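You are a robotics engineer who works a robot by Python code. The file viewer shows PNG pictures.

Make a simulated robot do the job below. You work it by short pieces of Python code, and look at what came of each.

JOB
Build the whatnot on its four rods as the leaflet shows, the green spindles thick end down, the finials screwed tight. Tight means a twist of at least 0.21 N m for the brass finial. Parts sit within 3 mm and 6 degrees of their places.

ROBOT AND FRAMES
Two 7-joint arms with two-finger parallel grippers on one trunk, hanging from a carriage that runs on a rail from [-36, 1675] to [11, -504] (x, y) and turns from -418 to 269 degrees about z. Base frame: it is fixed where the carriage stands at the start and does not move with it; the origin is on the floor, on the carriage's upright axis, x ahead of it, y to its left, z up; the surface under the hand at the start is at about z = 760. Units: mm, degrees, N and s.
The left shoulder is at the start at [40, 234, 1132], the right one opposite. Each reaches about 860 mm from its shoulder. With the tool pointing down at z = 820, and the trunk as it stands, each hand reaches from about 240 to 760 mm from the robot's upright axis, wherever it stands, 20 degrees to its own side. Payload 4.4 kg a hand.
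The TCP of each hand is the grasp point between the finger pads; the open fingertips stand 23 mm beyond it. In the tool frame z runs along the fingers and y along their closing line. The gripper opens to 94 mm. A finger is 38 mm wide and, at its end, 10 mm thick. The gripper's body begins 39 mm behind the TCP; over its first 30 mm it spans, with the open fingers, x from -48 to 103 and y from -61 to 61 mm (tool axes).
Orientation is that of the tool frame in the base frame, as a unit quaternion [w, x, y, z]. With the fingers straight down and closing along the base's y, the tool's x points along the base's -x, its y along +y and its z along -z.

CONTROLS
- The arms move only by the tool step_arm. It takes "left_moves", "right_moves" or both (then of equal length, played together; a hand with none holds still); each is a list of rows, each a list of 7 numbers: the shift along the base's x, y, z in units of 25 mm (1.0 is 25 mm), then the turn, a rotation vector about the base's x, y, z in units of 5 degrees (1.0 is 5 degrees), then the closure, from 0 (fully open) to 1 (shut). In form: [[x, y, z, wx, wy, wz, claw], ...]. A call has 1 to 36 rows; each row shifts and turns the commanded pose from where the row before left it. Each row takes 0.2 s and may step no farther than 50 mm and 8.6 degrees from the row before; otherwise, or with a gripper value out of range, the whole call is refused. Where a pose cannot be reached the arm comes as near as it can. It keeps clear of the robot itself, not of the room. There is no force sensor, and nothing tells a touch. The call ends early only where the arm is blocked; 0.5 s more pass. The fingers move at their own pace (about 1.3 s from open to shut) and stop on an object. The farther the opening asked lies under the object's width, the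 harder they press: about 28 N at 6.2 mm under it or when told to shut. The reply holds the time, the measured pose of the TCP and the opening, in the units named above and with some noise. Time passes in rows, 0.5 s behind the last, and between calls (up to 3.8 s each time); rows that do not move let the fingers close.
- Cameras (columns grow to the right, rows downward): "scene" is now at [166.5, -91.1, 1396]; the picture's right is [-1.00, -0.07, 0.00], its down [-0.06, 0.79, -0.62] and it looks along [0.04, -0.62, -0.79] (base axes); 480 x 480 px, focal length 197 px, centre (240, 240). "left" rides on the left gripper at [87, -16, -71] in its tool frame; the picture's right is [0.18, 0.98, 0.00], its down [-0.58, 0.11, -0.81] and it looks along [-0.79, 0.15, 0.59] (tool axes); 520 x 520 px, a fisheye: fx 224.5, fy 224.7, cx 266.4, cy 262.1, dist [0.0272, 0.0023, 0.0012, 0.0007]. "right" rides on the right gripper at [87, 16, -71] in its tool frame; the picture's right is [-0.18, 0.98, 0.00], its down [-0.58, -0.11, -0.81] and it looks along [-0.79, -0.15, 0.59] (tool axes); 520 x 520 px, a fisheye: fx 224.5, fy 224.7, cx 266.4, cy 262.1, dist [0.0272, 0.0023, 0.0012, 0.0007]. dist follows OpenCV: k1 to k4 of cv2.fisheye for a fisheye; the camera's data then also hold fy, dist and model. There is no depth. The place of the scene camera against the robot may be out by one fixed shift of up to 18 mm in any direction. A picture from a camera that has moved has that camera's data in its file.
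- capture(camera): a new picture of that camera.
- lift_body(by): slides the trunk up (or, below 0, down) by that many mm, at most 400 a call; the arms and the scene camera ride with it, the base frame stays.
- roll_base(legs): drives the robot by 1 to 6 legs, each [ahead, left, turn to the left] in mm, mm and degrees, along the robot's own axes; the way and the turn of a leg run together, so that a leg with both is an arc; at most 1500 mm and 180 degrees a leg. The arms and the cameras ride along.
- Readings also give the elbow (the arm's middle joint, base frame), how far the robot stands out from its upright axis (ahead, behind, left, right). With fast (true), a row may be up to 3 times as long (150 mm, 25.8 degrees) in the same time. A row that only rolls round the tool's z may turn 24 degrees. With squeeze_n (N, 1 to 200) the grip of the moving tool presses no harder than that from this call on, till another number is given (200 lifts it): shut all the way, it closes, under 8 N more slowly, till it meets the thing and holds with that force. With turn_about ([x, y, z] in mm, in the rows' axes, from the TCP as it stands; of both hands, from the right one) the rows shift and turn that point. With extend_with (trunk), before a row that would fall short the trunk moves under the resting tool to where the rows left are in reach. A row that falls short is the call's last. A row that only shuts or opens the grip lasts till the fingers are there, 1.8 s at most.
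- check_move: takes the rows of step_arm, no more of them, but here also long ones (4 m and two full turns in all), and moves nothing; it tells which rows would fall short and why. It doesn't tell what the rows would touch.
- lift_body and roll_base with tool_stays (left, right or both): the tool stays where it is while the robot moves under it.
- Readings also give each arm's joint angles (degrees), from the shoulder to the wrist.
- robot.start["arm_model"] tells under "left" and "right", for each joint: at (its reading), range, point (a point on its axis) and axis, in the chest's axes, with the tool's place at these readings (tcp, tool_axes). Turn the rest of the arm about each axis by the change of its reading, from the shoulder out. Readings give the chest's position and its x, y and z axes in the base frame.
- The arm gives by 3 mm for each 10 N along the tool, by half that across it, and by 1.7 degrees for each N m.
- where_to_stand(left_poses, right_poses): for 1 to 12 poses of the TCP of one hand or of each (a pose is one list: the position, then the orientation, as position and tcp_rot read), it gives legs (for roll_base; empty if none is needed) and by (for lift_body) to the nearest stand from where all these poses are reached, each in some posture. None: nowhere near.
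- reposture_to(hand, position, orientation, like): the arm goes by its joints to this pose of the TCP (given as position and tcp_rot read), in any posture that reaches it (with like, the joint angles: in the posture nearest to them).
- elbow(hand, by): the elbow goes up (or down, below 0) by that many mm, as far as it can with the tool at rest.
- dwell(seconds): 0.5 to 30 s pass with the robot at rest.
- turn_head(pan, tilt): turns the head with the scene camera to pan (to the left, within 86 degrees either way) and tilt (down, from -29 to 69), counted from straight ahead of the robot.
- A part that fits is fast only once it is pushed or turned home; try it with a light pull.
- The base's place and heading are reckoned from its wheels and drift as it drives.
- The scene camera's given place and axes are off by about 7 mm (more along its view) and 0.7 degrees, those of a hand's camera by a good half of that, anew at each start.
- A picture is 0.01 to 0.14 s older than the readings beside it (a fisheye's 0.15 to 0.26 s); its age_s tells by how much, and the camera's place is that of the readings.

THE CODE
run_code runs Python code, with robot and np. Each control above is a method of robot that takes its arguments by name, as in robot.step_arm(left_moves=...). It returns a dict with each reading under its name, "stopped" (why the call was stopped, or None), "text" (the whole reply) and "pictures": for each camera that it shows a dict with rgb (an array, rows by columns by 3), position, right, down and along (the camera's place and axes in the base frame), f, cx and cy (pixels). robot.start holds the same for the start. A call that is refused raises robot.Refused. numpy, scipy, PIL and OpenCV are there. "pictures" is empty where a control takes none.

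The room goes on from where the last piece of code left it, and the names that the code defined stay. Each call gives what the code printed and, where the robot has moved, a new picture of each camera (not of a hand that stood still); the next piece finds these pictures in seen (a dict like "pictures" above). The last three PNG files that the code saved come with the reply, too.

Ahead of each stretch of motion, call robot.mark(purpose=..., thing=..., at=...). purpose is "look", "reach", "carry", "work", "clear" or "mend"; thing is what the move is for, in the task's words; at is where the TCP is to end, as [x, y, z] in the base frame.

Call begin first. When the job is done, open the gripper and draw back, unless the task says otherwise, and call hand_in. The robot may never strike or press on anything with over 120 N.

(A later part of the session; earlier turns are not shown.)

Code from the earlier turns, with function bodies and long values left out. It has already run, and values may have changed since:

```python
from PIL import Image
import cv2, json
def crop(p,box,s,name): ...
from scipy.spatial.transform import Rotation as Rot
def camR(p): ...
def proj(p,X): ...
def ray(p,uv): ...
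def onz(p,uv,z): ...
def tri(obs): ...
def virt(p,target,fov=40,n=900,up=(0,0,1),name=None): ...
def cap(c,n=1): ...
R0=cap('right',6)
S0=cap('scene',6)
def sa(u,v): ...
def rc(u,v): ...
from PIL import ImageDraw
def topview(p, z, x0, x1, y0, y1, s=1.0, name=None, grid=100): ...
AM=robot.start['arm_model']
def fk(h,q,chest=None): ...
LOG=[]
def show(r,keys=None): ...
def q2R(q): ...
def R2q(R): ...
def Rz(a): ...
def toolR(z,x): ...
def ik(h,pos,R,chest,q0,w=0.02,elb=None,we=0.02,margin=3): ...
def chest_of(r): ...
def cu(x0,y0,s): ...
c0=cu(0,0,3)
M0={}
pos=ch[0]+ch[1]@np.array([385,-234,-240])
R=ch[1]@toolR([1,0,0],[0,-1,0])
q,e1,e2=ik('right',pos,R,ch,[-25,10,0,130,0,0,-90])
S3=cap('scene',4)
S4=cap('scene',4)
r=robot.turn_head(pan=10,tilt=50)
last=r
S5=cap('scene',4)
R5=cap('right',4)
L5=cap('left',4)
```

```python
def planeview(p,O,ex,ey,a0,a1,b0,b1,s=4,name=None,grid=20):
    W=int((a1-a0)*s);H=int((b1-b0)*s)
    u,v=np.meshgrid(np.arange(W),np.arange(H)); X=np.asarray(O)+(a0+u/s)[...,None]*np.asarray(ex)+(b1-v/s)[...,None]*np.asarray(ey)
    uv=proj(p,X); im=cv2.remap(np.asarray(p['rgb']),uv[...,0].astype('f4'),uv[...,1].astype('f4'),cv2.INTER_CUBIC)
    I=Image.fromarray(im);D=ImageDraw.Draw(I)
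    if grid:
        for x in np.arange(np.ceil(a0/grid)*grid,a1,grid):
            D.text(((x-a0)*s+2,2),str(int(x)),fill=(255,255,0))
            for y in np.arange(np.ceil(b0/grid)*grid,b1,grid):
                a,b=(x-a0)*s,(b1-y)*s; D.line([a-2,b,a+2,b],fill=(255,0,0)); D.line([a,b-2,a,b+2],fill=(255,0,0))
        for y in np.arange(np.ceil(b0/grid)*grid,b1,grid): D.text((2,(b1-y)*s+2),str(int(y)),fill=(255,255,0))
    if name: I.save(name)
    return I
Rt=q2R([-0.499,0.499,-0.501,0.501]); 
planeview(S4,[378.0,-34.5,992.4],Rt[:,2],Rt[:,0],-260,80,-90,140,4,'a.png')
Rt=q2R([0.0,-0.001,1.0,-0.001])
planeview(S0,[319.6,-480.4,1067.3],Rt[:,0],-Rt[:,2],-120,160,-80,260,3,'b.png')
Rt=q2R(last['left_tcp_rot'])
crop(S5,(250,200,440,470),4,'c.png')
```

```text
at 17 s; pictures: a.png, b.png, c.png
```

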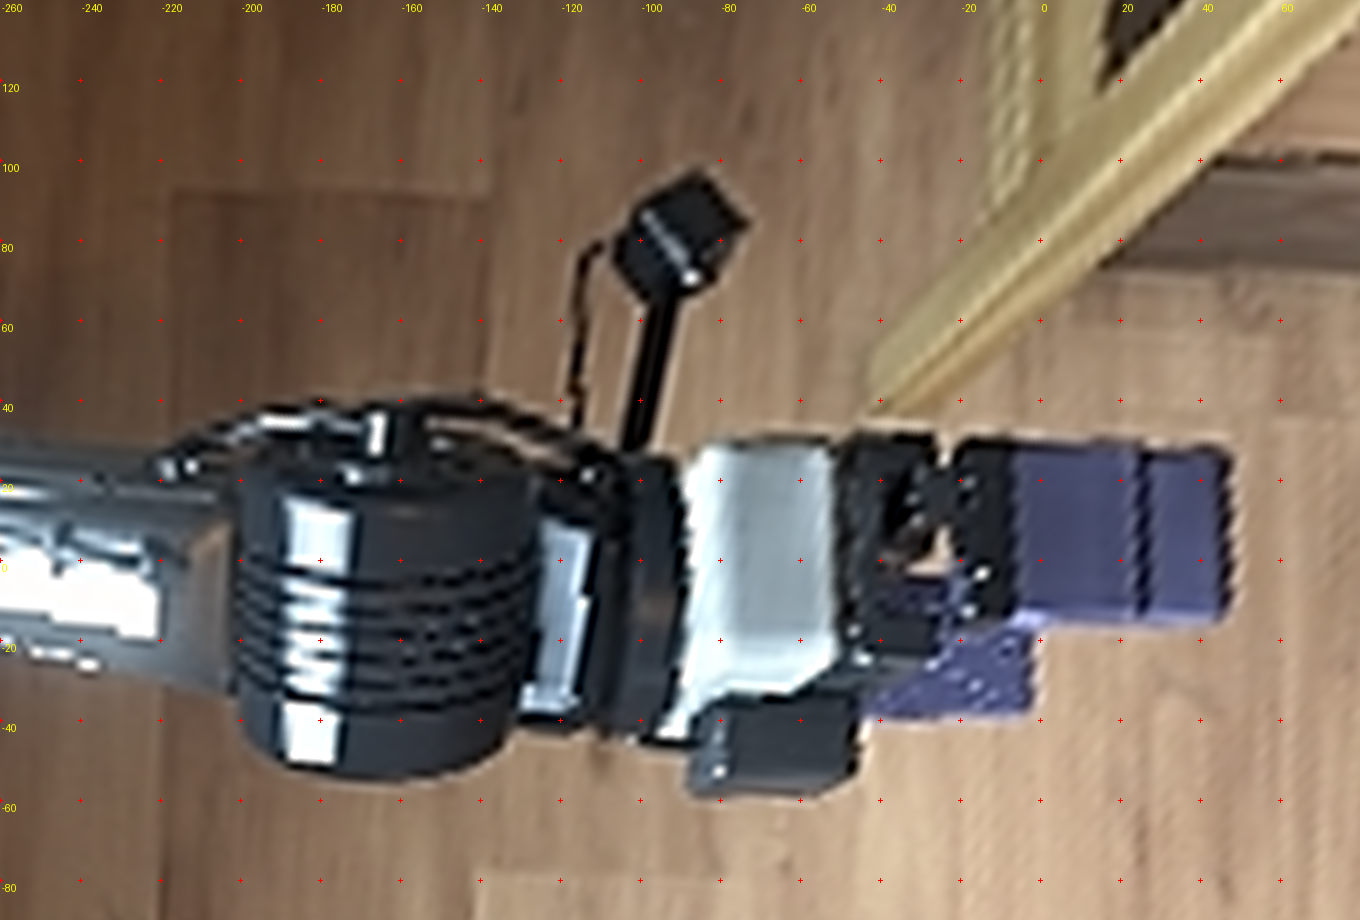

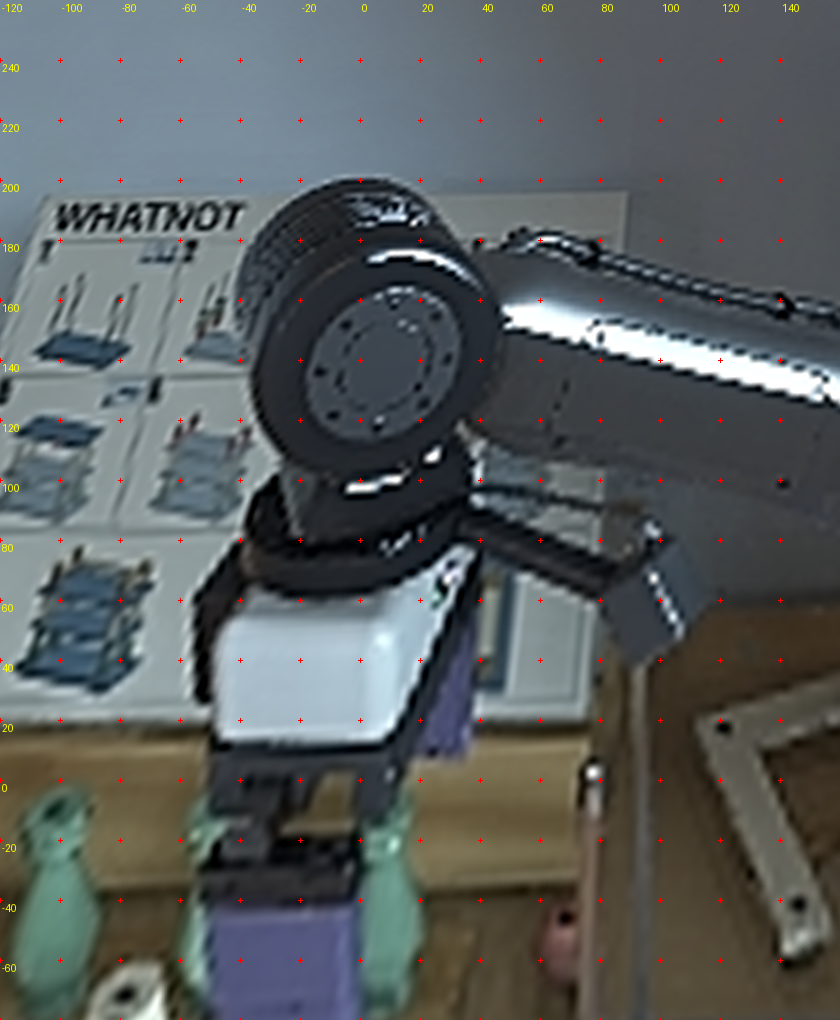

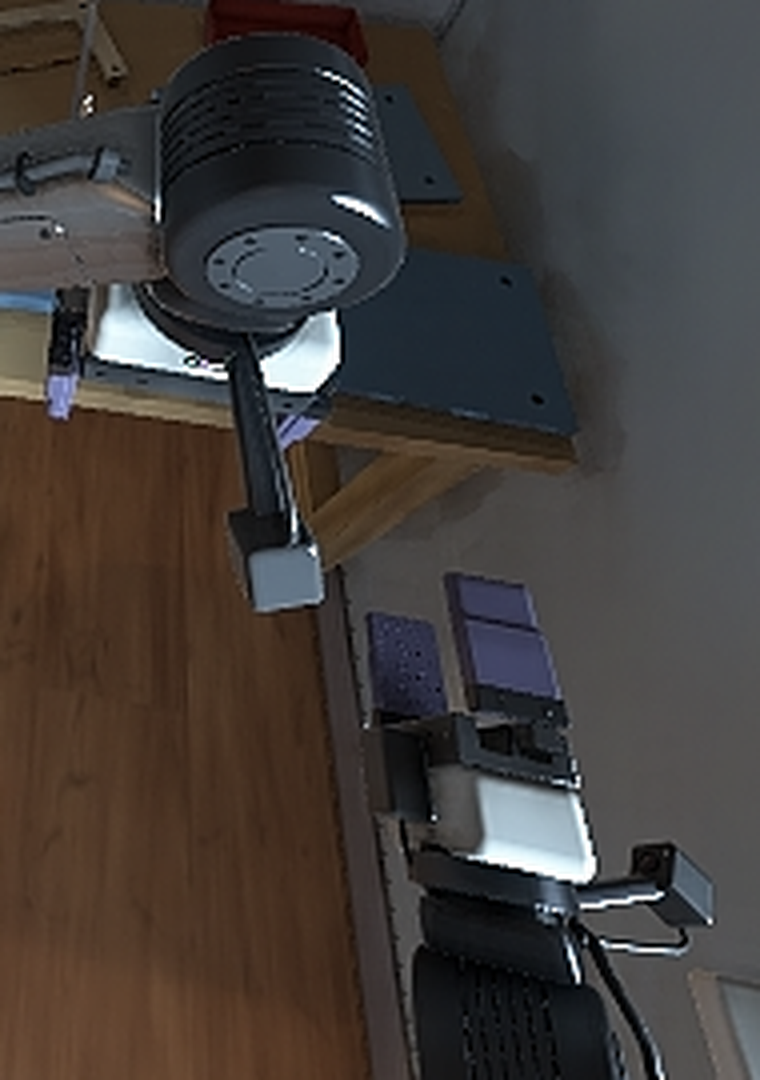

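```python
for n in ['R0','R1','R2','R3','R5','L0','L1','L2','L3','L5','S0','S1','S2','S3','S4','S5']:
    p=globals()[n]; print(n,p['position'],np.round(np.array(p['along'])*1e4),np.round(np.array(p['right'])*1e4))
a=robot.capture(camera='left'); b=robot.capture(camera='left'); print(a['text'],a['taken'])
print(np.std(a['pictures']['left']['rgb'].astype(float)-b['pictures']['left']['rgb']))
s4=cu(120,90,5); r5=cu(0,0,2); l5=cu(0,0,2); s5=cu(60,70,4); s0b=cu(200,140,4); s0c=cu(0,80,5)
G={'topFR':[(S4,s4(906,480)),(R5,r5(512,415)),(S5,s5(849,617))],'topBR':[(S4,s4(882,377)),(R5,r5(516,356)),(S5,s5(855,513))],
'topFL':[(S4,s4(547,465)),(R5,r5(547,547)),(S5,s5(529,581))],'topBL':[(S4,s4(562,369)),(R5,r5(547,485)),(S5,s5(572,487))],
'footFR':[(S4,s4(838,712)),(L5,l5(537,426))],'footBR':[(S4,s4(823,613)),(L5,l5(521,497))],
'sh1 hFR':[(S4,s4(1364,794)),(L5,l5(177,360)),(S0,s0b(945,559))],'sh1 hBR':[(S4,s4(1314,685)),(L5,l5(205,436)),(S0,s0b(878,435))],
'sh1 hFL':[(S4,s4(1059,769)),(R5,r5(790,236))],'sh1 hBL':[(S4,s4(1036,662)),(R5,r5(735,192))],
'sh2 hFL':[(S4,s4(976,609)),(R5,r5(713,216)),(L5,l5(412,489))],'sh2 hBL':[(S4,s4(936,527)),(R5,r5(686,206))],
'drawer corner':[(S0,s0c(340,748)),(S5,s5(66,640)),(S3,cu(60,90,4)(192,488))],
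'green box':[(S0,s0c(398,625)),(S5,s5(116,565)),(S3,cu(60,90,4)(215,415))],
'leaflet TR':[(S4,s4(530,146)),(S5,s5(596,281)),(S0,sa(703,106))],'leaflet BR':[(S4,s4(530,465)),(S5,s5(591,545)),(S0,sa(704,508))],
'table FR':[(S4,s4(1408,855)),(L5,l5(160,335))]}
for n,o in G.items():
    X,e=tri(o); print(n,X,np.abs(e).max())
print('wall foot',onz(L5,l5(336,100),0),onz(L5,l5(336,180),0))
virt(R5,[-300,-500,780],fov=60,n=1100,name='a.png')
```

```text
R0 [ 231.5 -464.9 1139.6] [ 7923. -1491. -5917.] [1838. 9830.  -16.]
R1 [ 231.1 -463.4 1239.2] [ 7928. -1485. -5912.] [1829. 9831.  -17.]
R2 [ 225.7 -265.7 1241.1] [ 7922. -1499. -5915.] [1848. 9828.  -15.]
R3 [ 305.1 -121.2  978.1] [5930. 7916. 1470.] [   15.  1815. -9834.]
R5 [-328.3 -113.4  979.1] [ 7884. -5969.  1485.] [ 1825.   -34. -9832.]
L0 [ 359.3  -68.9 1107.2] [ 7932.  1501. -5902.] [-1854.  9827.    10.]
L1 [ 360.4  -68.  1205.7] [ 7917.  1470. -5929.] [-1818.  9834.    10.]
L2 [ 354.5  127.7 1205.4] [ 7923.  1461. -5924.] [-1820.  9833.    -9.]
L3 [ 354.4  127.8 1205.6] [ 7923.  1456. -5925.] [-1820.  9833.   -17.]
L5 [ -75.1 -161.4 1206.3] [ 1440. -7945. -5900.] [9841. 1779.    9.]
S0 [ 166.5  -91.1 1396. ] [  443. -6154. -7870.] [-9974.  -717.     0.]
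S1 [ 166.3  -91.  1497.1] [  440. -6153. -7871.] [-9974.  -717.     2.]
S2 [ 161.7  106.4 1497.1] [  429. -6151. -7873.] [-9976.  -696.     1.]
S3 [ 161.6  106.5 1496.8] [  427. -6155. -7869.] [-9976.  -695.     2.]
S4 [ 161.7  107.  1496.9] [  428. -6151. -7873.] [-9976.  -695.     0.]
S5 [  10.1  -54.8 1500. ] [ 1076. -6328. -7668.] [-9858. -1677.     0.]
taken 
4.330267148060646
topFR [ -16.56 -501.25 1059.83] 1.4
topBR [ -12.88 -631.83 1060.75] 1.0
topFL [ 242.72 -496.63 1062.9 ] 1.1
topBL [ 244.59 -625.76 1061.39] 0.9
footFR [ -11.19 -491.57  816.16] 1.8
footBR [  -7.99 -623.24  813.19] 1.5
sh1 hFR [-473.12 -450.13  788.72] 2.8
sh1 hBR [-450.9  -555.13  816.8 ] 2.4
sh1 hFL [-210.34 -454.31  795.66] 1.8
sh1 hBL [-215.5  -584.72  795.23] 0.9
sh2 hFL [-166.42 -658.71  794.24] 1.6
sh2 hBL [-147.5  -787.47  792.22] 0.6
drawer corner [ 814.78 -512.58  866.03] 0.8
green box [ 842.18 -634.32  869.26] 0.3
leaflet TR [ 304.66 -938.86 1106.62] 0.2
leaflet BR [ 303.37 -789.97  845.6 ] 0.3
table FR [-862.76 -663.52  391.55] 2.2
wall foot [-534.53 -212.26    0.  ] [-534.13 -422.61    0.  ]
at 17 s; pictures: a.png
```

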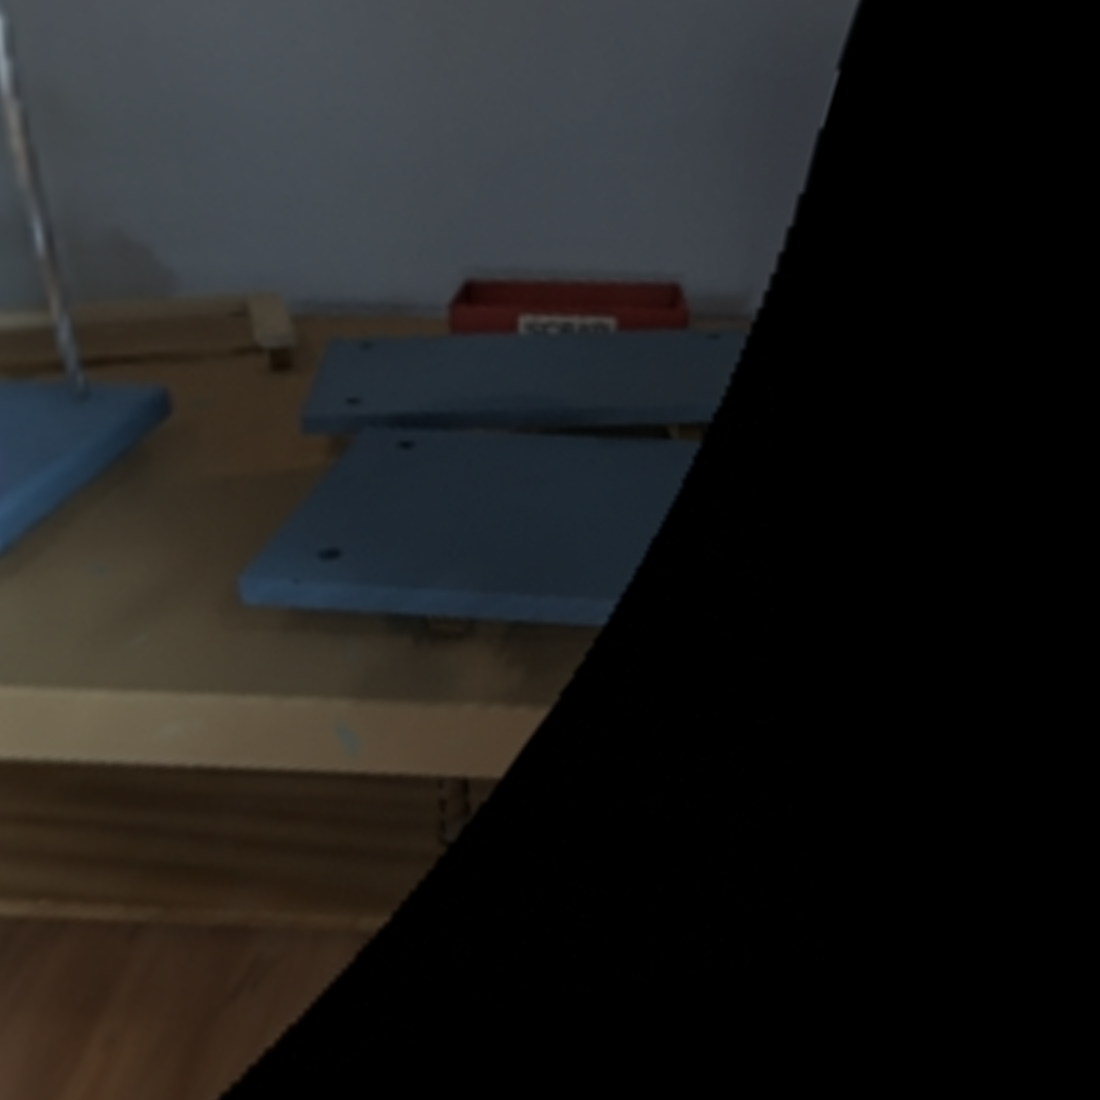

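```python
def ori(yaw,phi,up=False):
    h=np.array([-np.sin(np.radians(yaw)),-np.cos(np.radians(yaw)),0]); c,s=np.cos(np.radians(phi)),np.sin(np.radians(phi))
    z=h*c+np.array([0,0,-s]); x=-h*s+np.array([0,0,-c])
    return toolR(z,-x if up else x)
def hdir(yaw): return np.array([-np.sin(np.radians(yaw)),-np.cos(np.radians(yaw)),0])
def swivel_scan(h,pos,R,ch,q0,n=24):
    sh=fk(h,q0,ch)[2][1]; w=pos-162*R[:,2]; a=w-sh; D=np.linalg.norm(a); a/=D
    dn=np.array([0,0,-1.])-a*(-a[2]); dn/=np.linalg.norm(dn); sd=np.cross(a,dn)*(1 if h=='right' else -1)
    out=[]
    l1,l2=375.8,327; x=(D*D+l1*l1-l2*l2)/(2*D); rr=np.sqrt(max(l1*l1-x*x,0))
    for s in range(0,121,15):
        e=sh+a*x+rr*(dn*np.cos(np.radians(s))+sd*np.sin(np.radians(s)))
        q,e1,e2=ik(h,pos,R,ch,q0,w=0.001,elb=e,we=0.1,margin=1)
        el=fk(h,q,ch)[2][3]
        if e1<1.5 and e2<1 and np.linalg.norm(el-e)<15: out.append((s,q,el))
    return D,out
qL=np.array(last['left_joint angles'])
for y0,zc in [(-100,1232)]:
    chx=(np.array([0,y0,zc]),Rz(-90.6))
    for n,p,yaw in [('g1',[397,-705,850],0),('g4',[652,-700,850],0),('g4',[652,-700,850],-15),('FLtop',[247,-500,1175],45),('FLtop',[247,-500,1175],70),('FLbot',[247,-500,878],45),('BLtop',[247,-630,1175],50),('BLbot',[247,-630,878],50),('FRtop',[-12,-500,1175],20),('FRbot',[-12,-500,878],20),('BRtop',[-12,-630,1175],45),('BRbot',[-12,-630,878],45)]:
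        D,o=swivel_scan('left',np.array(p,float),ori(yaw,45),chx,[40,30,-30,100,60,-60,60]); print(n,yaw,round(D),[s for s,_,_ in o])
        for s,q,el in o[::3]: print('    ',s,q.round(),el.round())
```

```text
g1 0 547 [0, 15, 30, 45, 60, 90, 105]
     0 [ 19.   7.  19.  88.  15. -66. -21.] [ 288. -291.  891.]
     45 [ 36. -16.  56.  88.  -2. -70. -56.] [ 153. -374.  947.]
     105 [  76.  -19.  116.   88.  -23.  -60. -103.] [ 135. -491. 1133.]
g4 0 665 [0, 15, 30, 45, 60, 75, 90, 105, 120]
     0 [ 35.  29.  35.  48.  34. -61. -52.] [ 428. -348.  985.]
     45 [ 49.  19.  71.  48.   2. -67. -72.] [ 379. -413. 1015.]
     90 [ 67.  18. 107.  48. -30. -62. -93.] [ 377. -459. 1088.]
g4 -15 650 [0, 15, 30, 45, 60, 75, 90, 105, 120]
     0 [ 32.  25.  34.  55.  22. -55. -32.] [ 408. -343.  966.]
     45 [ 48.  14.  70.  55.  -3. -59. -58.] [ 347. -417. 1001.]
     90 [ 68.  13. 106.  55. -29. -53. -83.] [ 343. -472. 1087.]
FLtop 45 298 []
FLtop 70 345 []
FLbot 45 378 [0, 15, 30]
     0 [ -5.  -2.  19. 126.  40. -95. -51.] [ 232. -138.  856.]
BLtop 50 430 []
BLbot 50 489 [0, 15, 30]
     0 [ 14.   3.  14. 102.  39. -92. -53.] [ 262. -260.  876.]
FRtop 20 329 []
FRbot 20 403 [0, 15, 30]
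     0 [ -1.   0. -39. 121. -14. -77.  17.] [ 217. -163.  857.]
BRtop 45 442 []
BRbot 45 500 [0, 15]
     0 [ 15.  -6. -21. 100.  17. -74. -21.] [ 184. -265.  880.]
at 17 s; pictures: none, as the robot has not moved
```

```python
def swivel_scan(h,pos,R,ch,q0,sw=range(-15,121,15)):
    sh=fk(h,q0,ch)[2][1]; w=pos-162*R[:,2]; a=w-sh; D=np.linalg.norm(a); a/=D
    dn=np.array([0,0,-1.])-a*(-a[2]); dn/=np.linalg.norm(dn); sd=np.cross(a,dn)*(-1 if h=='right' else 1)
    out=[]
    l1,l2=375.8,327; x=(D*D+l1*l1-l2*l2)/(2*D); rr=np.sqrt(max(l1*l1-x*x,0))
    for s in sw:
        e=sh+a*x+rr*(dn*np.cos(np.radians(s))+sd*np.sin(np.radians(s)))
        q,e1,e2=ik(h,pos,R,ch,q0,w=0.001,elb=e,we=0.1,margin=1)
        el=fk(h,q,ch)[2][3]
        if e1<1.5 and e2<1 and np.linalg.norm(el-e)<15: out.append((s,q,el))
    return D,out
for y0,zc in [(-100,1232),(-130,1320)]:
    chx=(np.array([0,y0,zc]),Rz(-90.6)); print(y0,zc)
    for n,p,yaw in [('g1',[397,-705,850],0),('g4',[652,-700,850],0),('FLtop',[247,-500,1175],20),('FLtop',[247,-500,1175],45),('FLbot',[247,-500,878],45),('BLtop',[247,-630,1175],45),('BLbot',[247,-630,878],45),('FRtop',[-12,-500,1175],20),('FRtop',[-12,-500,1175],45),('FRbot',[-12,-500,878],45),('BRtop',[-12,-630,1175],45),('BRbot',[-12,-630,878],45)]:
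        D,o=swivel_scan('left',np.array(p,float),ori(yaw,45),chx,[40,30,-30,100,60,-60,60]); print(n,yaw,round(D),[s for s,_,_ in o])
        for s,q,el in o:
            if s in(45,90): print('    ',s,q.round(),el.round())
```

```text
-100 1232
g1 0 547 [-15, 0, 15, 30, 45, 60, 75, 90, 105, 120]
     45 [ 18.  36. -15.  88.  28. -53.  15.] [ 445. -267.  947.]
     90 [ 46.  57. -71.  88.  29. -37.  56.] [ 531. -317. 1083.]
g4 0 665 [-15, 0, 15, 30, 45, 60, 75, 90, 105, 120]
     45 [ 29.  45.  -4.  48.  65. -46. -36.] [ 495. -303. 1015.]
     90 [ 43.  59. -57.  48. 104. -27. -34.] [ 541. -304. 1088.]
FLtop 20 262 []
FLtop 45 298 [30, 45, 60, 75, 90]
     45 [ 34.  51.  -5. 141.  79. -93.  15.] [ 523. -303. 1054.]
     90 [ 122.   80. -111.  141.   86.  -49.   21.] [ 596. -233. 1272.]
FLbot 45 378 [-15, 0, 15, 30, 45, 60, 75, 90, 105, 120]
     45 [-10.  35.  -5. 126.  50. -64. -21.] [ 446. -122.  923.]
     90 [ 20.  68. -56. 126.  39. -33.  18.] [ 570. -219. 1083.]
BLtop 45 421 [15, 30, 45, 60, 75, 90, 105, 120]
     45 [ 48.  45. -20. 117.  73. -89.   3.] [ 489. -367. 1071.]
     90 [102.  66. -95. 117.  91. -49.   8.] [ 562. -322. 1266.]
BLbot 45 481 [-15, 0, 15, 30, 45, 60, 75, 90, 105, 120]
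     45 [ 14.  36. -19. 104.  56. -62. -23.] [ 443. -248.  938.]
     90 [ 50.  59. -77. 104.  61. -29.   4.] [ 536. -318. 1095.]
FRtop 20 329 [75, 90, 105, 120]
     90 [ 95.  21. -83. 135.  55. -95.  92.] [ 334. -503. 1270.]
FRtop 45 327 [45, 60, 75, 90, 105, 120]
     45 [  58.   13.  -46.  135.   47. -108.   42.] [ 292. -469. 1056.]
     90 [ 96.  30. -84. 135.  59. -72.  67.] [ 389. -483. 1270.]
FRbot 45 401 [-15, 0, 15, 30, 45, 60, 75, 90, 105, 120]
     45 [ 26.  26. -64. 121.  15. -67.  30.] [ 370. -310.  924.]
     90 [  67.   28. -110.  121.   11.  -57.   76.] [ 380. -457. 1087.]
BRtop 45 442 [15, 30, 45, 60, 75, 90, 105, 120]
     45 [ 61.  15. -44. 113.  49. -93.  25.] [ 305. -477. 1076.]
     90 [ 95.  30. -87. 113.  66. -60.  47.] [ 388. -483. 1266.]
BRbot 45 500 [-15, 0, 15, 30, 45, 60, 75, 90, 105, 120]
     45 [ 34.  20. -55. 100.  29. -59.  15.] [ 332. -362.  943.]
     90 [  68.   26. -101.  100.   28.  -41.   57.] [ 368. -466. 1096.]
-130 1320
g1 0 572 [-15, 0, 15, 30, 45, 60, 75, 90, 105, 120]
     45 [ 11.  32. -15.  81.  25. -42.  12.] [ 425. -268. 1011.]
     90 [ 35.  53. -67.  81.  17. -30.  62.] [ 513. -330. 1124.]
g4 0 687 [-15, 0, 15, 30, 45, 60, 75, 90, 105, 120]
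     45 [ 28.  41.  -4.  35.  76. -38. -54.] [ 476. -338. 1085.]
     90 [ 37.  52. -53.  35. 123. -24. -58.] [ 510. -341. 1129.]
FLtop 20 228 []
FLtop 45 266 []
FLbot 45 421 [-15, 0, 15, 30, 45, 60, 75, 90, 105, 120]
     45 [-18.  30.  -6. 117.  49. -54. -33.] [ 420. -105. 1000.]
     90 [  7.  62. -53. 117.  30. -26.  16.] [ 551. -220. 1125.]
BLtop 45 389 [15, 30, 45, 60, 75, 90, 105, 120]
     45 [ 30.  44. -14. 123.  66. -84.  -1.] [ 487. -338. 1097.]
     90 [ 83.  70. -87. 123.  77. -44.  13.] [ 573. -333. 1301.]
BLbot 45 508 [-15, 0, 15, 30, 45, 60, 75, 90, 105, 120]
     45 [  6.  33. -18.  98.  54. -52. -32.] [ 426. -237. 1004.]
     90 [ 37.  55. -74.  98.  54. -22.   3.] [ 522. -327. 1134.]
FRtop 20 303 [60, 75, 90, 105, 120]
     90 [ 87.  19. -94. 140.  40. -98.  99.] [ 320. -538. 1299.]
FRtop 45 298 [15, 30, 45, 60, 75, 90, 105, 120]
     45 [  46.   17.  -55.  141.   34. -102.   40.] [ 317. -448. 1078.]
     90 [ 87.  28. -94. 141.  41. -74.  75.] [ 381. -518. 1299.]
FRbot 45 442 [-15, 0, 15, 30, 45, 60, 75, 90, 105, 120]
     45 [ 21.  27. -70. 113.   5. -55.  34.] [ 376. -306.  999.]
     90 [  59.   25. -117.  113.   -3.  -54.   83.] [ 363. -468. 1127.]
BRtop 45 412 [-15, 0, 15, 30, 45, 60, 75, 90, 105, 120]
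     45 [ 50.  18. -49. 119.  40. -88.  25.] [ 324. -465. 1102.]
     90 [ 87.  31. -92. 119.  51. -58.  55.] [ 394. -512. 1302.]
BRbot 45 526 [-15, 0, 15, 30, 45, 60, 75, 90, 105, 120]
     45 [ 28.  20. -59.  94.  22. -48.  16.] [ 333. -356. 1007.]
     90 [  60.   24. -105.   94.   14.  -36.   66.] [ 354. -477. 1136.]
at 17 s; pictures: none, as the robot has not moved
```

```python
robot.mark(purpose='reach',thing='green spindles: roll up to the table',at=[-55,-530,1135])
r=robot.roll_base(legs=[[282,0,0]]); show(r)
last=r
S6=cap('scene',4); R6=cap('right',6); L6=cap('left',6)
Image.fromarray(R6['rgb']).resize((1040,1040),Image.LANCZOS).save('b.png')
Image.fromarray(L6['rgb']).resize((1040,1040),Image.LANCZOS).save('c.png')
```

```text
stopped: None
  time_s 19.2
  left_position [-55.0, -529.7, 1135.1]
  left_tcp_rot [0.0, 0.709, 0.705, 0.0]
  left_gripper_width 93.7
  left_joint angles [77.1, 5.7, -64.8, 99.6, 80.3, -115.2, 88.8]
  left_elbow [242.7, -496.6, 1163.7]
  right_position [-234.6, -466.6, 992.4]
  right_tcp_rot [0.003, -0.003, -0.707, 0.708]
  right_gripper_width 93.9
  right_joint angles [-23.1, 13.1, -7.7, 140.0, -25.7, -29.4, -58.2]
  right_elbow [-314.3, -6.0, 884.3]
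  trunk travel left (down, up) [-370.0, 400.0]
  robot x, y, heading [0.8, -84.4, -90.3]
  stands out [501.0, 150.0, 311.0, 378.0]
  chest position [0.5, -83.9, 1234.0]
  head pan, tilt [10.0, 50.1]
at 19 s; pictures: scene, right, left, b.png, c.png
```

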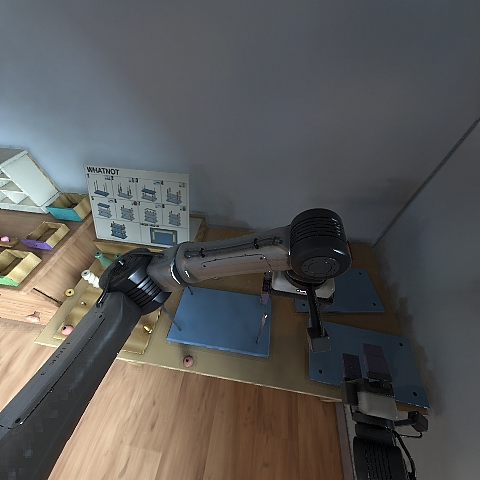

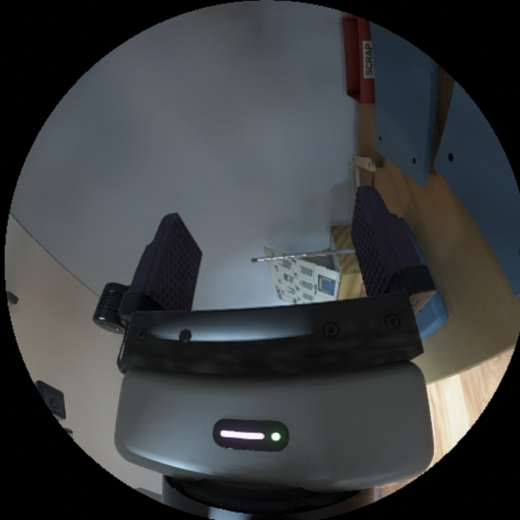

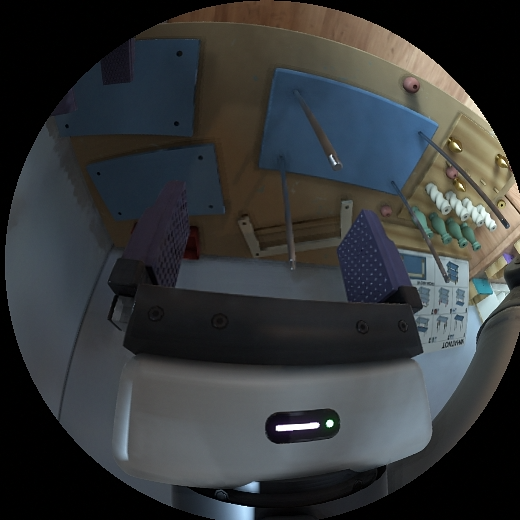

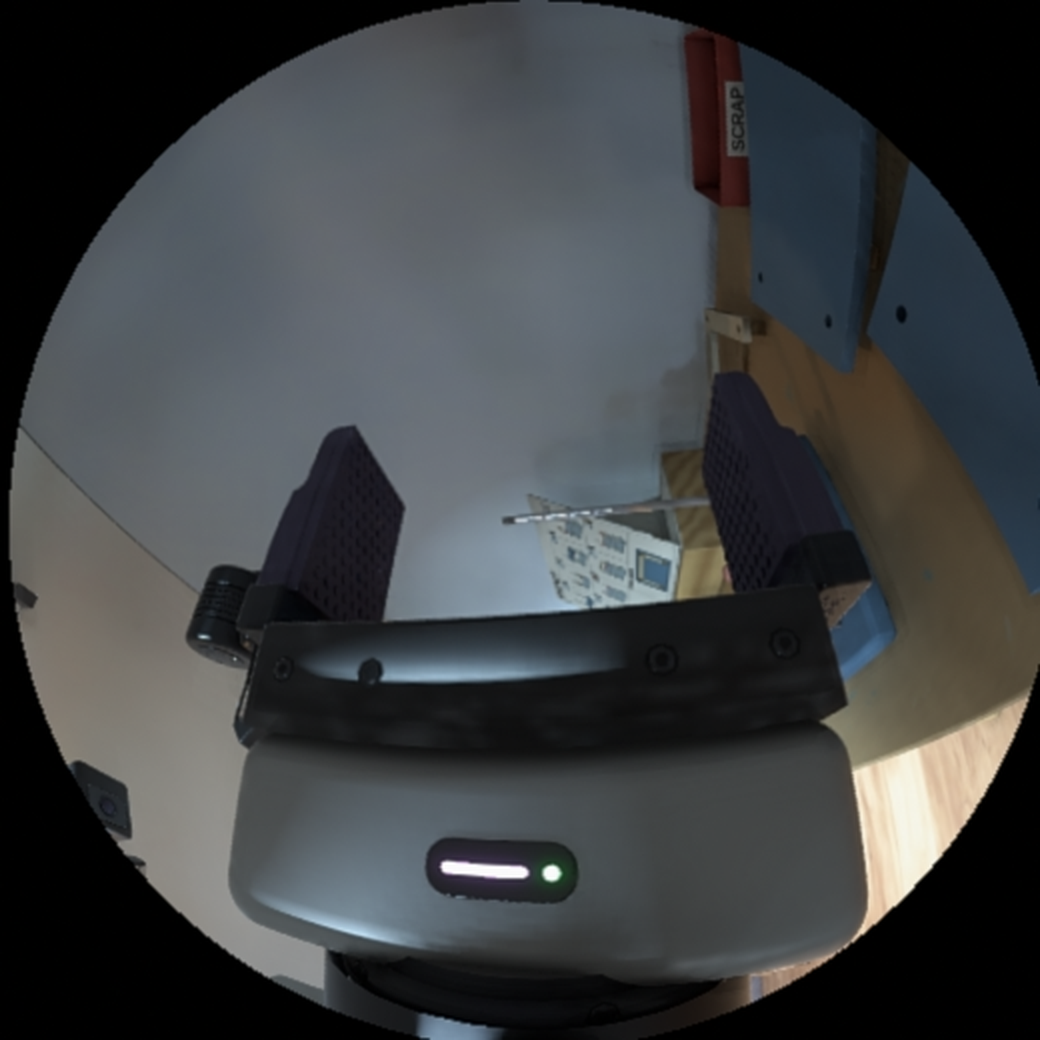

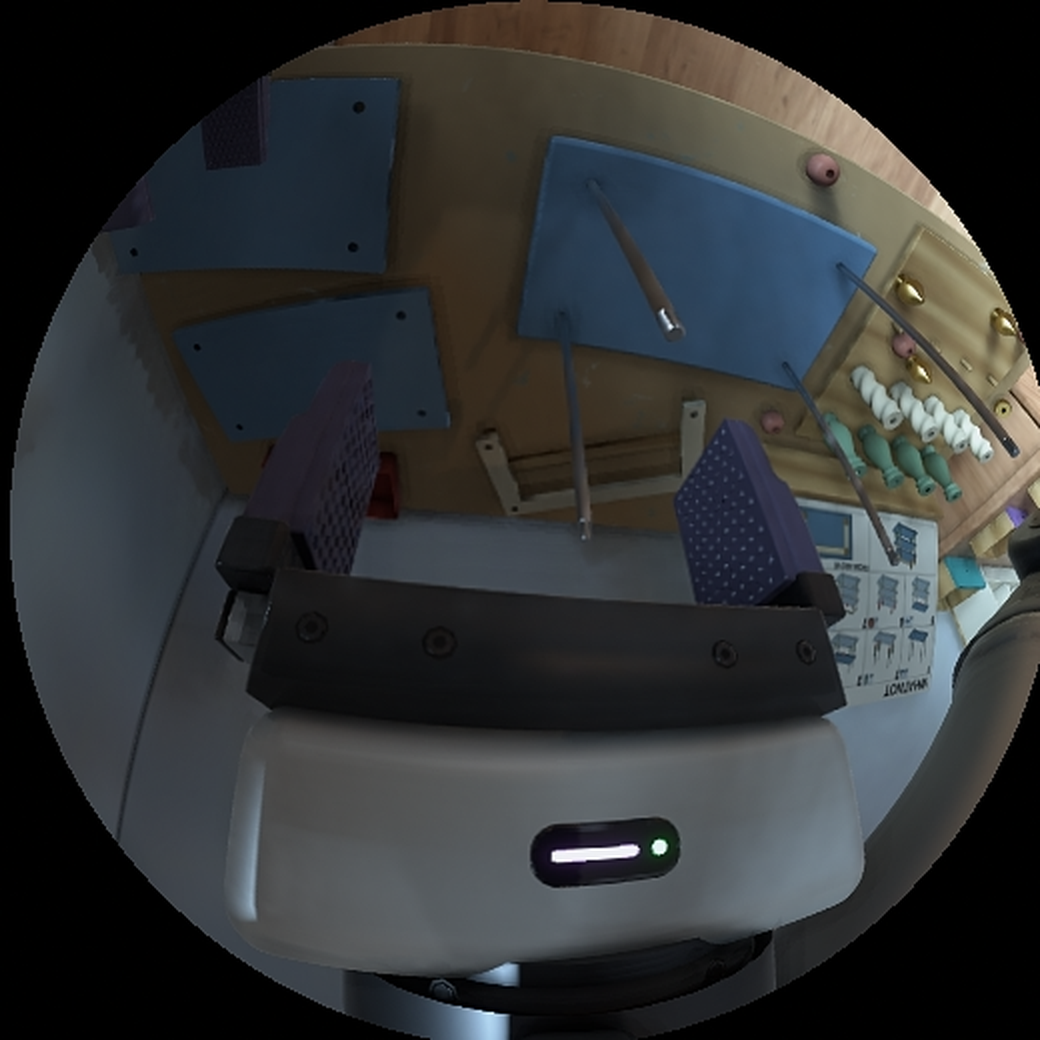

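```python
def mosaic(ims,cols,name):
    w=max(i.width for i in ims);h=max(i.height for i in ims); rows=(len(ims)+cols-1)//cols
    M=Image.new('RGB',(w*cols,h*rows))
    for k,i in enumerate(ims): M.paste(i,((k%cols)*w,(k//cols)*h))
    M.save(name)
def gain(I,g=1.0,gam=1.0):
    a=np.asarray(I).astype(float)/255; return Image.fromarray((np.clip(a*g,0,1)**gam*255).astype('u1'))
def faceview(p,X,half=20,s=10,grid=5,up=(0,0,1)):
    a=np.asarray(X,float)-p['position']; a/=np.linalg.norm(a); r=np.cross(a,up); r/=np.linalg.norm(r); u=np.cross(r,a)
    return planeview(p,X,r,u,-half,half,-half,half,s,grid=grid)
ims=[gain(faceview(L6,onz(L6,l5(675,331),1062)),1.5,.7),gain(faceview(L6,onz(L6,l5(586,538),1062)),1.5,.7),gain(faceview(R0,onz(R0,c0(490,385),1064)),1.5,.7),
gain(planeview(L6,onz(L6,l5(358,107),795),[1,0,0],[0,1,0],-20,20,-20,20,10,grid=5),2,.7),gain(planeview(R0,onz(R0,c0(551,567),856),[1,0,0],[0,1,0],-20,20,-20,20,10,grid=5),1.1,.9),gain(planeview(R0,onz(R0,c0(417,613),866),[1,0,0],[0,1,0],-20,20,-20,20,10,grid=5),1.5,.8)]
mosaic(ims,3,'a.png')
for uv in [(675,331),(586,538),(1015,452),(895,562)]: print(onz(L6,l5(*uv),1062))
for uv in [(358,107),(353,247),(134,252),(401,315),(421,413),(197,347),(240,427)]: print(onz(L6,l5(*uv),795))
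gain(faceview(R0,[397,-712,815],half=70,s=6,grid=10),1.3,.8).save('b.png')
```

```text
[  -6.78 -510.51 1062.  ]
[  -4.88 -642.41 1062.  ]
[ 251.3  -504.27 1062.  ]
[ 253.27 -633.71 1062.  ]
[-208.09 -466.27  795.  ]
[-212.64 -596.28  795.  ]
[-474.84 -587.31  795.  ]
[-165.49 -667.39  795.  ]
[-143.41 -796.22  795.  ]
[-424.11 -715.34  795.  ]
[-400.11 -844.13  795.  ]
at 19 s; pictures: a.png, b.png
```

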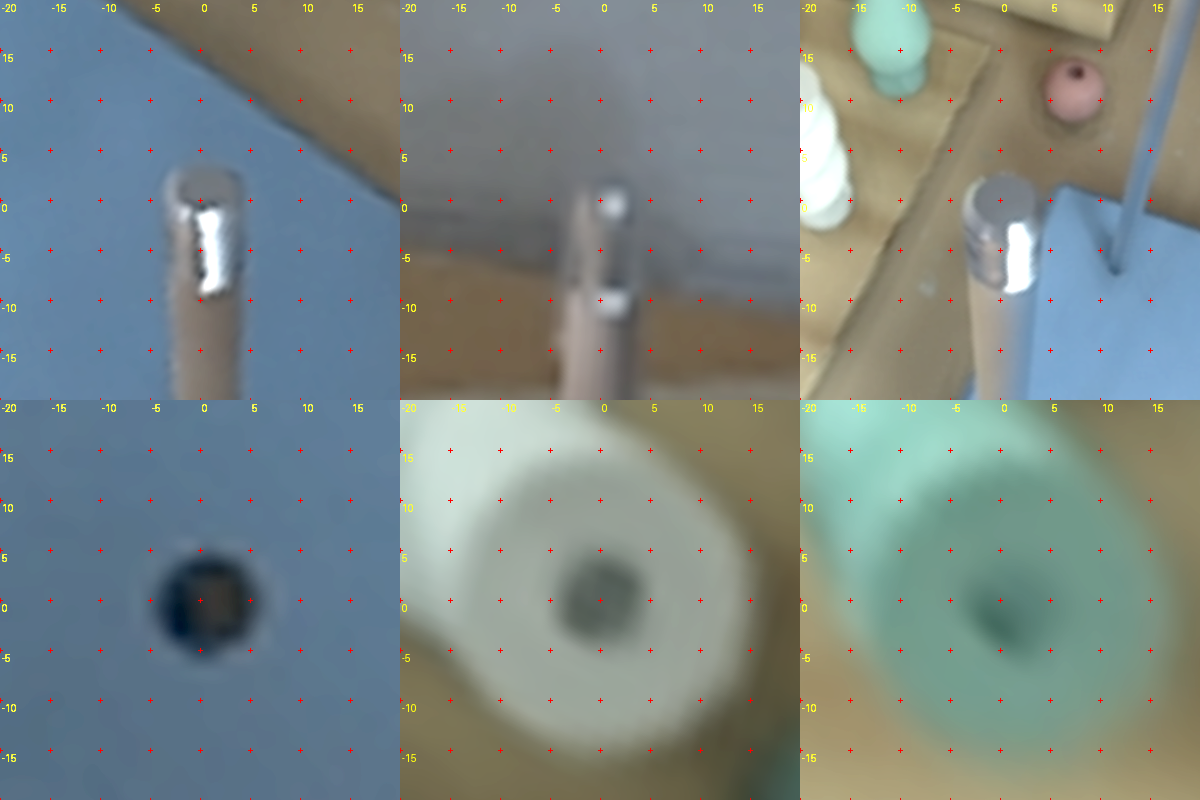

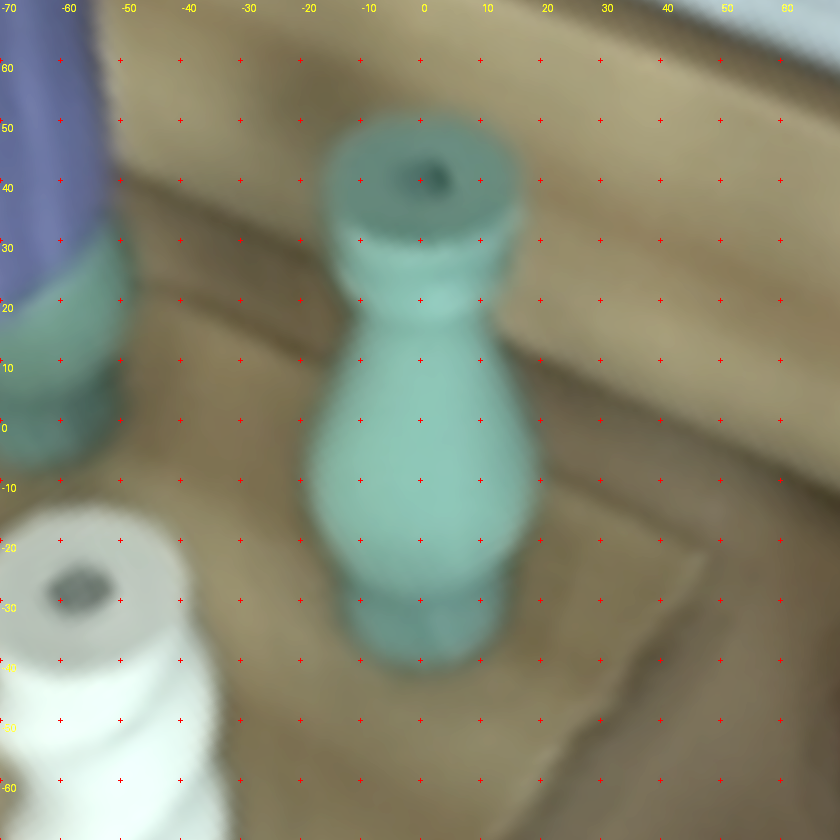

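```python
from scipy.spatial.transform import Slerp
CMD={'left':None,'right':None}; CLAW={'left':0.0,'right':0.0}
def meas(r,h): return np.array(r[h+'_position'],float),q2R(r[h+'_tcp_rot'])
for h in CMD: CMD[h]=meas(last,h)
def path(h,wps,step=35,rstep=6,start=None,claw0=None,ease=True):
    """wps: list of (pos,R,claw or None); returns poses list (pos,R,claw), one per row"""
    p0,R0_=start if start else CMD[h]; c0_=CLAW[h] if claw0 is None else claw0
    P=[p0];Rs=[R0_];C=[c0_];T=[0.]
    for w in wps:
        p=P[-1] if w[0] is None else np.array(w[0],float); R=Rs[-1] if w[1] is None else w[1]; c=C[-1] if len(w)<3 or w[2] is None else w[2]
        st=w[3] if len(w)>3 else step
        T.append(T[-1]+max(np.linalg.norm(p-P[-1])/st,np.degrees(Rot.from_matrix(R@Rs[-1].T).magnitude())/rstep,1e-3)); P.append(p);Rs.append(R);C.append(c)
    T=np.array(T); n=int(np.ceil(T[-1]))
    if ease and T[-1]>1.5:
        n+=1; w=np.ones(n); w[0]=w[-1]=0.5
    else: w=np.ones(n)
    ts=np.minimum(np.cumsum(w)/w.sum()*T[-1],T[-1])
    sl=Slerp(T,Rot.from_matrix(Rs)); P=np.array(P)
    return [(np.array([np.interp(t,T,P[:,i]) for i in range(3)]),sl(t).as_matrix(),float(np.interp(t,T,C))) for t in ts]
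def rows_of(h,poses):
    p,R=CMD[h]; rows=[]
    for q,S,c in poses:
        rows.append([float(v) for v in list((q-p)/25)+list(np.degrees(Rot.from_matrix(S@R.T).as_rotvec())/5)+[min(max(c,0),1)]]); p,R=q,S
    return rows
def run(left=None,right=None,quiet=False,**kw):
    global last
    a={}
    if left is not None and right is not None:
        n=max(len(left),len(right)); left=left+[left[-1]]*(n-len(left)); right=right+[right[-1]]*(n-len(right))
    for h,ps in(('left',left),('right',right)):
        if ps is not None: a[h+'_moves']=rows_of(h,ps)
    r=robot.step_arm(**a,**kw); last=r; LOG.append(r)
    for h,ps in(('left',left),('right',right)):
        if ps is not None:
            CMD[h]=(ps[-1][0].copy(),ps[-1][1].copy()); CLAW[h]=ps[-1][2]
            p,R=meas(r,h)
            if not quiet: print(h,'t',r['time_s'],'stop',r['stopped'],'pos',p,'err',p-CMD[h][0],'rot err',np.degrees(Rot.from_matrix(R@CMD[h][1].T).as_rotvec()),'w',r[h+'_gripper_width'],'q',r[h+'_joint angles'],'elb',r[h+'_elbow'])
    if r['stopped']: print('STOPPED',r['text'])
    return r
def clawof(w): return 1-w/94.
# ---- clearance model
def segd(X,a,b):
    d=b-a; t=np.clip((X-a)@d/(d@d),0,1); return np.linalg.norm(X-a-t[:,None]*d,axis=1)
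def boxd(X,lo,hi):
    lo=np.array(lo,float);hi=np.array(hi,float); q=np.abs(X-(lo+hi)/2)-(hi-lo)/2
    return np.linalg.norm(np.maximum(q,0),axis=1)+np.minimum(q.max(1),0)
def hand_d(h,X,p,R,w):
    L=(X-p)@R; s=-1 if h=='left' else 1
    Lc=(L-np.array([95,16*s,-79]))@Rot.from_euler('y',-53,degrees=True).as_matrix()
    return {'finger':np.minimum(boxd(L,[-19,w/2,-39],[19,w/2+13,23]),boxd(L,[-19,-w/2-13,-39],[19,-w/2,23])),
     'body':boxd(L,[-27,-58,-97],[27,58,-39]),'box':boxd(L,[-48,-32,-97],[-25,32,-53]),
     'flange':np.maximum(np.hypot(L[:,0],L[:,1])-38,np.abs(L[:,2]+113)-18),
     'cam':boxd(Lc,[-14,-14,-14],[14,14,14]),'bracket':segd(L,np.array([30,5*s,-98.]),np.array([85,16*s,-83.]))-8}
def arm_d(X,pts,axs):
    return {'wrist':segd(X,pts[5]-axs[5]*14,pts[5]+axs[5]*14)-48,'fore':segd(X,pts[4],pts[5])-38,'fore2':segd(X,pts[3],pts[4])-45,'elbow':np.linalg.norm(X-pts[3],axis=1)-62,'upper':segd(X,pts[1],pts[3])-58}
OBS={}
def cyl(c,z0,z1,r,dz=8):
    zs=np.linspace(z0,z1,max(2,int((z1-z0)/dz)+1)); an=np.linspace(0,2*np.pi,8 if r<6 else 16,endpoint=False)
    return np.array([[c[0]+r*np.cos(a),c[1]+r*np.sin(a),z] for z in zs for a in an]+[[c[0],c[1],z1]])
def slab(x0,x1,y0,y1,z,d=15):
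    return np.array([[x,y,z] for x in np.linspace(x0,x1,int(abs(x1-x0)/d)+2) for y in np.linspace(y0,y1,int(abs(y1-y0)/d)+2)])
ROD={'FR':np.array([-9,-505.,1064]),'BR':np.array([-7,-635.,1064]),'FL':np.array([250,-501.,1064]),'BL':np.array([252,-631.,1064])}
for k,v in ROD.items(): OBS['rod'+k]=cyl(v,790,1064,4)
for i in range(1,5):
    OBS['g%d'%i]=cyl(M0['g%d'%i],762,866,16); OBS['w%d'%i]=cyl(M0['w%d'%i],762,857,16)
for k in ['bA','bB','bC','bD']: OBS[k]=cyl(M0[k],760,792,15)
for k in ['f1','f2','f3']: OBS[k]=cyl(M0[k],762,802,14)
OBS['table']=slab(-505,735,-1010,-385,757,25); OBS['base']=slab(-45,288,-668,-468,790)
OBS['leaflet']=np.array([[x,-789-149*t,845+262*t] for x in np.arange(303,730,15) for t in np.linspace(0,1,20)]+[[x,-788,z] for x in np.arange(303,730,15) for z in range(760,846,12)])
OBS['drawers']=np.vstack([slab(812,1000,-1000,-510,868,20),slab(838,1000,-900,-520,935,20),[[812,y,z] for y in range(-1000,-505,20) for z in range(700,868,20)]])
OBS['wall']=np.array([[-534,y,z] for y in range(-1000,300,25) for z in range(700,1400,25)],float)
OBS['shelf1']=slab(-510,-175,-625,-425,795); OBS['shelf2']=slab(-460,-110,-870,-640,795)
def dik(h,q,p,R,ch):
    rg=np.array(AM[h]['range'])
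    q=np.array(q,float)
    for it in range(12):
        pp,RR,pts,axs=fk(h,q,ch); e=np.concatenate([p-pp,200*Rot.from_matrix(R@RR.T).as_rotvec()])
        if np.linalg.norm(e)<0.05: break
        J=np.vstack([np.cross(axs,pp-pts).T,200*axs.T]); free=np.ones(7,bool)
        for k in range(3):
            Jf=J*free; dq=np.degrees(Jf.T@np.linalg.solve(Jf@Jf.T+25*np.eye(6),e))
            bad=((q+dq<rg[:,0])|(q+dq>rg[:,1]))&free
            if not bad.any(): break
            free&=~bad
        q=np.clip(q+dq,rg[:,0],rg[:,1])
    return q,np.linalg.norm(e)
def sim(h,poses,skip=(),thr=30,q=None,verbose=False,chk=True,w=None):
    ch=chest_of(last); q=np.array(last[h+'_joint angles']) if q is None else q
    names=[k for k in OBS if k not in skip]; X=np.vstack([OBS[k] for k in names]); idx=np.concatenate([[i]*len(OBS[k]) for i,k in enumerate(names)])
    worst={}; emax=0
    for i,(p,R,c) in enumerate(poses):
        q,e=dik(h,q,p,R,ch); emax=max(emax,e); _,_,pts,axs=fk(h,q,ch)
        D=hand_d(h,X,p,R,94*(1-c) if w is None else w); D.update(arm_d(X,pts,axs))
        for part,d in D.items():
            for j in np.unique(idx[d<thr]):
                m=d[idx==j].min(); key=(part,names[j])
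                if key not in worst or m<worst[key][0]: worst[key]=(round(float(m),1),i)
        if verbose: print(i,p,q.round(),pts[3].round(),round(e,1))
    print('rows',len(poses),'ik err',round(emax,1),'q end',q.round(),'elbow',pts[3].round(),'close:',sorted([(v,k) for k,v in worst.items()]))
    if chk and len(poses)<=36: print(robot.check_move(**{h+'_moves':rows_of(h,poses)})['text'])
    return q
def now_clear(h,skip=(),thr=40):
    p,R=meas(last,h); return sim(h,[(p,R,1-last[h+'_gripper_width']/94)],skip,thr,chk=False)
print(CMD['left'])
wp=[([130,-560,1140],ori(0,80)),([330,-600,1130],ori(0,65)),([397,-670,1000],ori(0,50),clawof(60)),([397,-700,905],ori(0,45))]
sim('left',path('left',wp),verbose=True)
```

```text
(array([ -55. , -529.7, 1135.1]), array([[ 0.01,  1.  ,  0.  ],
       [ 1.  , -0.01,  0.  ],
       [ 0.  ,  0.  , -1.  ]]))
0 [ -38.03 -532.48 1135.55] [  77.    8.  -65.  102.   80. -115.   88.] [ 258. -494. 1164.] 0.0
1 [  -4.1  -538.04 1136.45] [  77.   13.  -64.  106.   80. -115.   87.] [ 291. -491. 1164.] 0.0
2 [  29.83 -543.59 1137.35] [  77.   18.  -63.  109.   80. -115.   85.] [ 324. -484. 1164.] 0.0
3 [  63.76 -549.15 1138.25] [  76.   24.  -62.  112.   79. -114.   82.] [ 356. -474. 1163.] 0.0
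4 [  97.69 -554.71 1139.14] [  76.   29.  -61.  115.   78. -114.   79.] [ 387. -462. 1164.] 0.0
5 [ 131.61 -560.32 1139.92] [  75.   34.  -60.  116.   77. -112.   75.] [ 417. -447. 1165.] 0.0
6 [ 165.29 -567.06 1138.24] [  74.   39.  -59.  118.   75. -110.   71.] [ 446. -428. 1164.] 0.0
7 [ 198.98 -573.8  1136.55] [  73.   44.  -58.  119.   73. -108.   66.] [ 473. -408. 1165.] 0.0
8 [ 232.67 -580.53 1134.87] [  71.   49.  -57.  119.   72. -105.   62.] [ 498. -385. 1166.] 0.0
9 [ 266.35 -587.27 1133.18] [  70.   54.  -56.  119.   70. -101.   57.] [ 520. -361. 1168.] 0.0
10 [ 300.04 -594.01 1131.5 ] [ 68.  58. -54. 119.  69. -97.  52.] [ 539. -337. 1170.] 0.0
11 [ 331.57 -601.64 1126.95] [ 66.  62. -53. 117.  68. -92.  48.] [ 554. -314. 1172.] 0.0
12 [ 345.78 -616.49 1099.37] [ 62.  64. -54. 116.  63. -85.  46.] [ 558. -303. 1163.] 0.0
13 [ 360.   -631.34 1071.8 ] [ 59.  65. -55. 113.  59. -78.  44.] [ 561. -294. 1155.] 0.0
14 [ 374.21 -646.19 1044.22] [ 55.  65. -56. 110.  54. -70.  43.] [ 562. -288. 1146.] 0.0
15 [ 388.42 -661.04 1016.64] [ 52.  65. -57. 107.  50. -63.  43.] [ 561. -284. 1136.] 0.0
16 [ 397.   -674.11  987.  ] [ 50.  64. -57. 103.  46. -57.  43.] [ 557. -284. 1123.] 0.0
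17 [ 397.   -684.46  954.2 ] [ 47.  61. -58.  99.  42. -52.  44.] [ 549. -288. 1108.] 0.0
18 [ 397.   -694.82  921.4 ] [ 45.  59. -59.  94.  38. -47.  45.] [ 539. -292. 1091.] 0.0
19 [ 397. -700.  905.] [ 44.  57. -59.  92.  36. -45.  45.] [ 534. -295. 1082.] 0.0
rows 20 ik err 0.0 q end [ 44.  57. -59.  92.  36. -45.  45.] elbow [ 534. -295. 1082.] close: [((18.0, 19), ('finger', 'g1'))]
every row is in reach
at 19 s; pictures: scene
```

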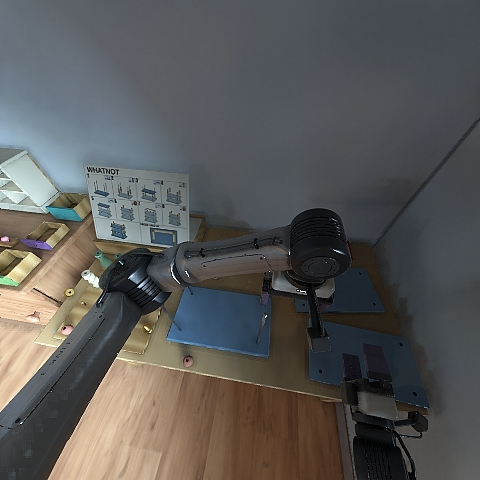

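```python
V={'L6':L6}
robot.mark(purpose='reach',thing='green spindle',at=[397,-702,850])
for n,w in zip(['L7','L8','L9'],wp[:3]):
    r=run(left=path('left',[w]))
    if r['stopped']: break
    V[n]=cap('left',5)
mosaic([Image.fromarray(V[n]['rgb']).crop((0,0,520,320)).resize((1300,800),Image.LANCZOS) for n in ['L7']],1,'a.png')
mosaic([Image.fromarray(V[n]['rgb']).crop((0,0,520,320)).resize((1300,800),Image.LANCZOS) for n in ['L8']],1,'b.png')
mosaic([Image.fromarray(V[n]['rgb']).crop((0,0,520,320)).resize((1300,800),Image.LANCZOS) for n in ['L9']],1,'c.png')
```

```text
left t 21.1 stop None pos [ 130.2 -560.2 1138.7] err [ 0.2 -0.2 -1.3] rot err [ 0.26 -0.04 -0.4 ] w 93.7 q [89.6, 37.8, -78.2, 116.1, 85.1, -98.5, 77.3] elb [438.0, -441.8, 1235.9]
left t 22.9 stop None pos [ 330.4 -600.7 1129. ] err [ 0.4 -0.7 -1. ] rot err [-0.16 -0.04 -0.16] w 93.7 q [84.5, 65.8, -75.9, 117.3, 72.6, -83.3, 51.1] elb [560.8, -309.0, 1222.9]
left t 24.5 stop None pos [ 397.8 -670.   999.2] err [ 0.8  0.  -0.8] rot err [ 0.05 -0.06 -0.41] w 59.7 q [68.8, 67.3, -81.0, 103.9, 50.1, -51.8, 49.1] elb [566.9, -291.9, 1179.6]
at 25 s; pictures: scene, left, a.png, b.png, c.png
```

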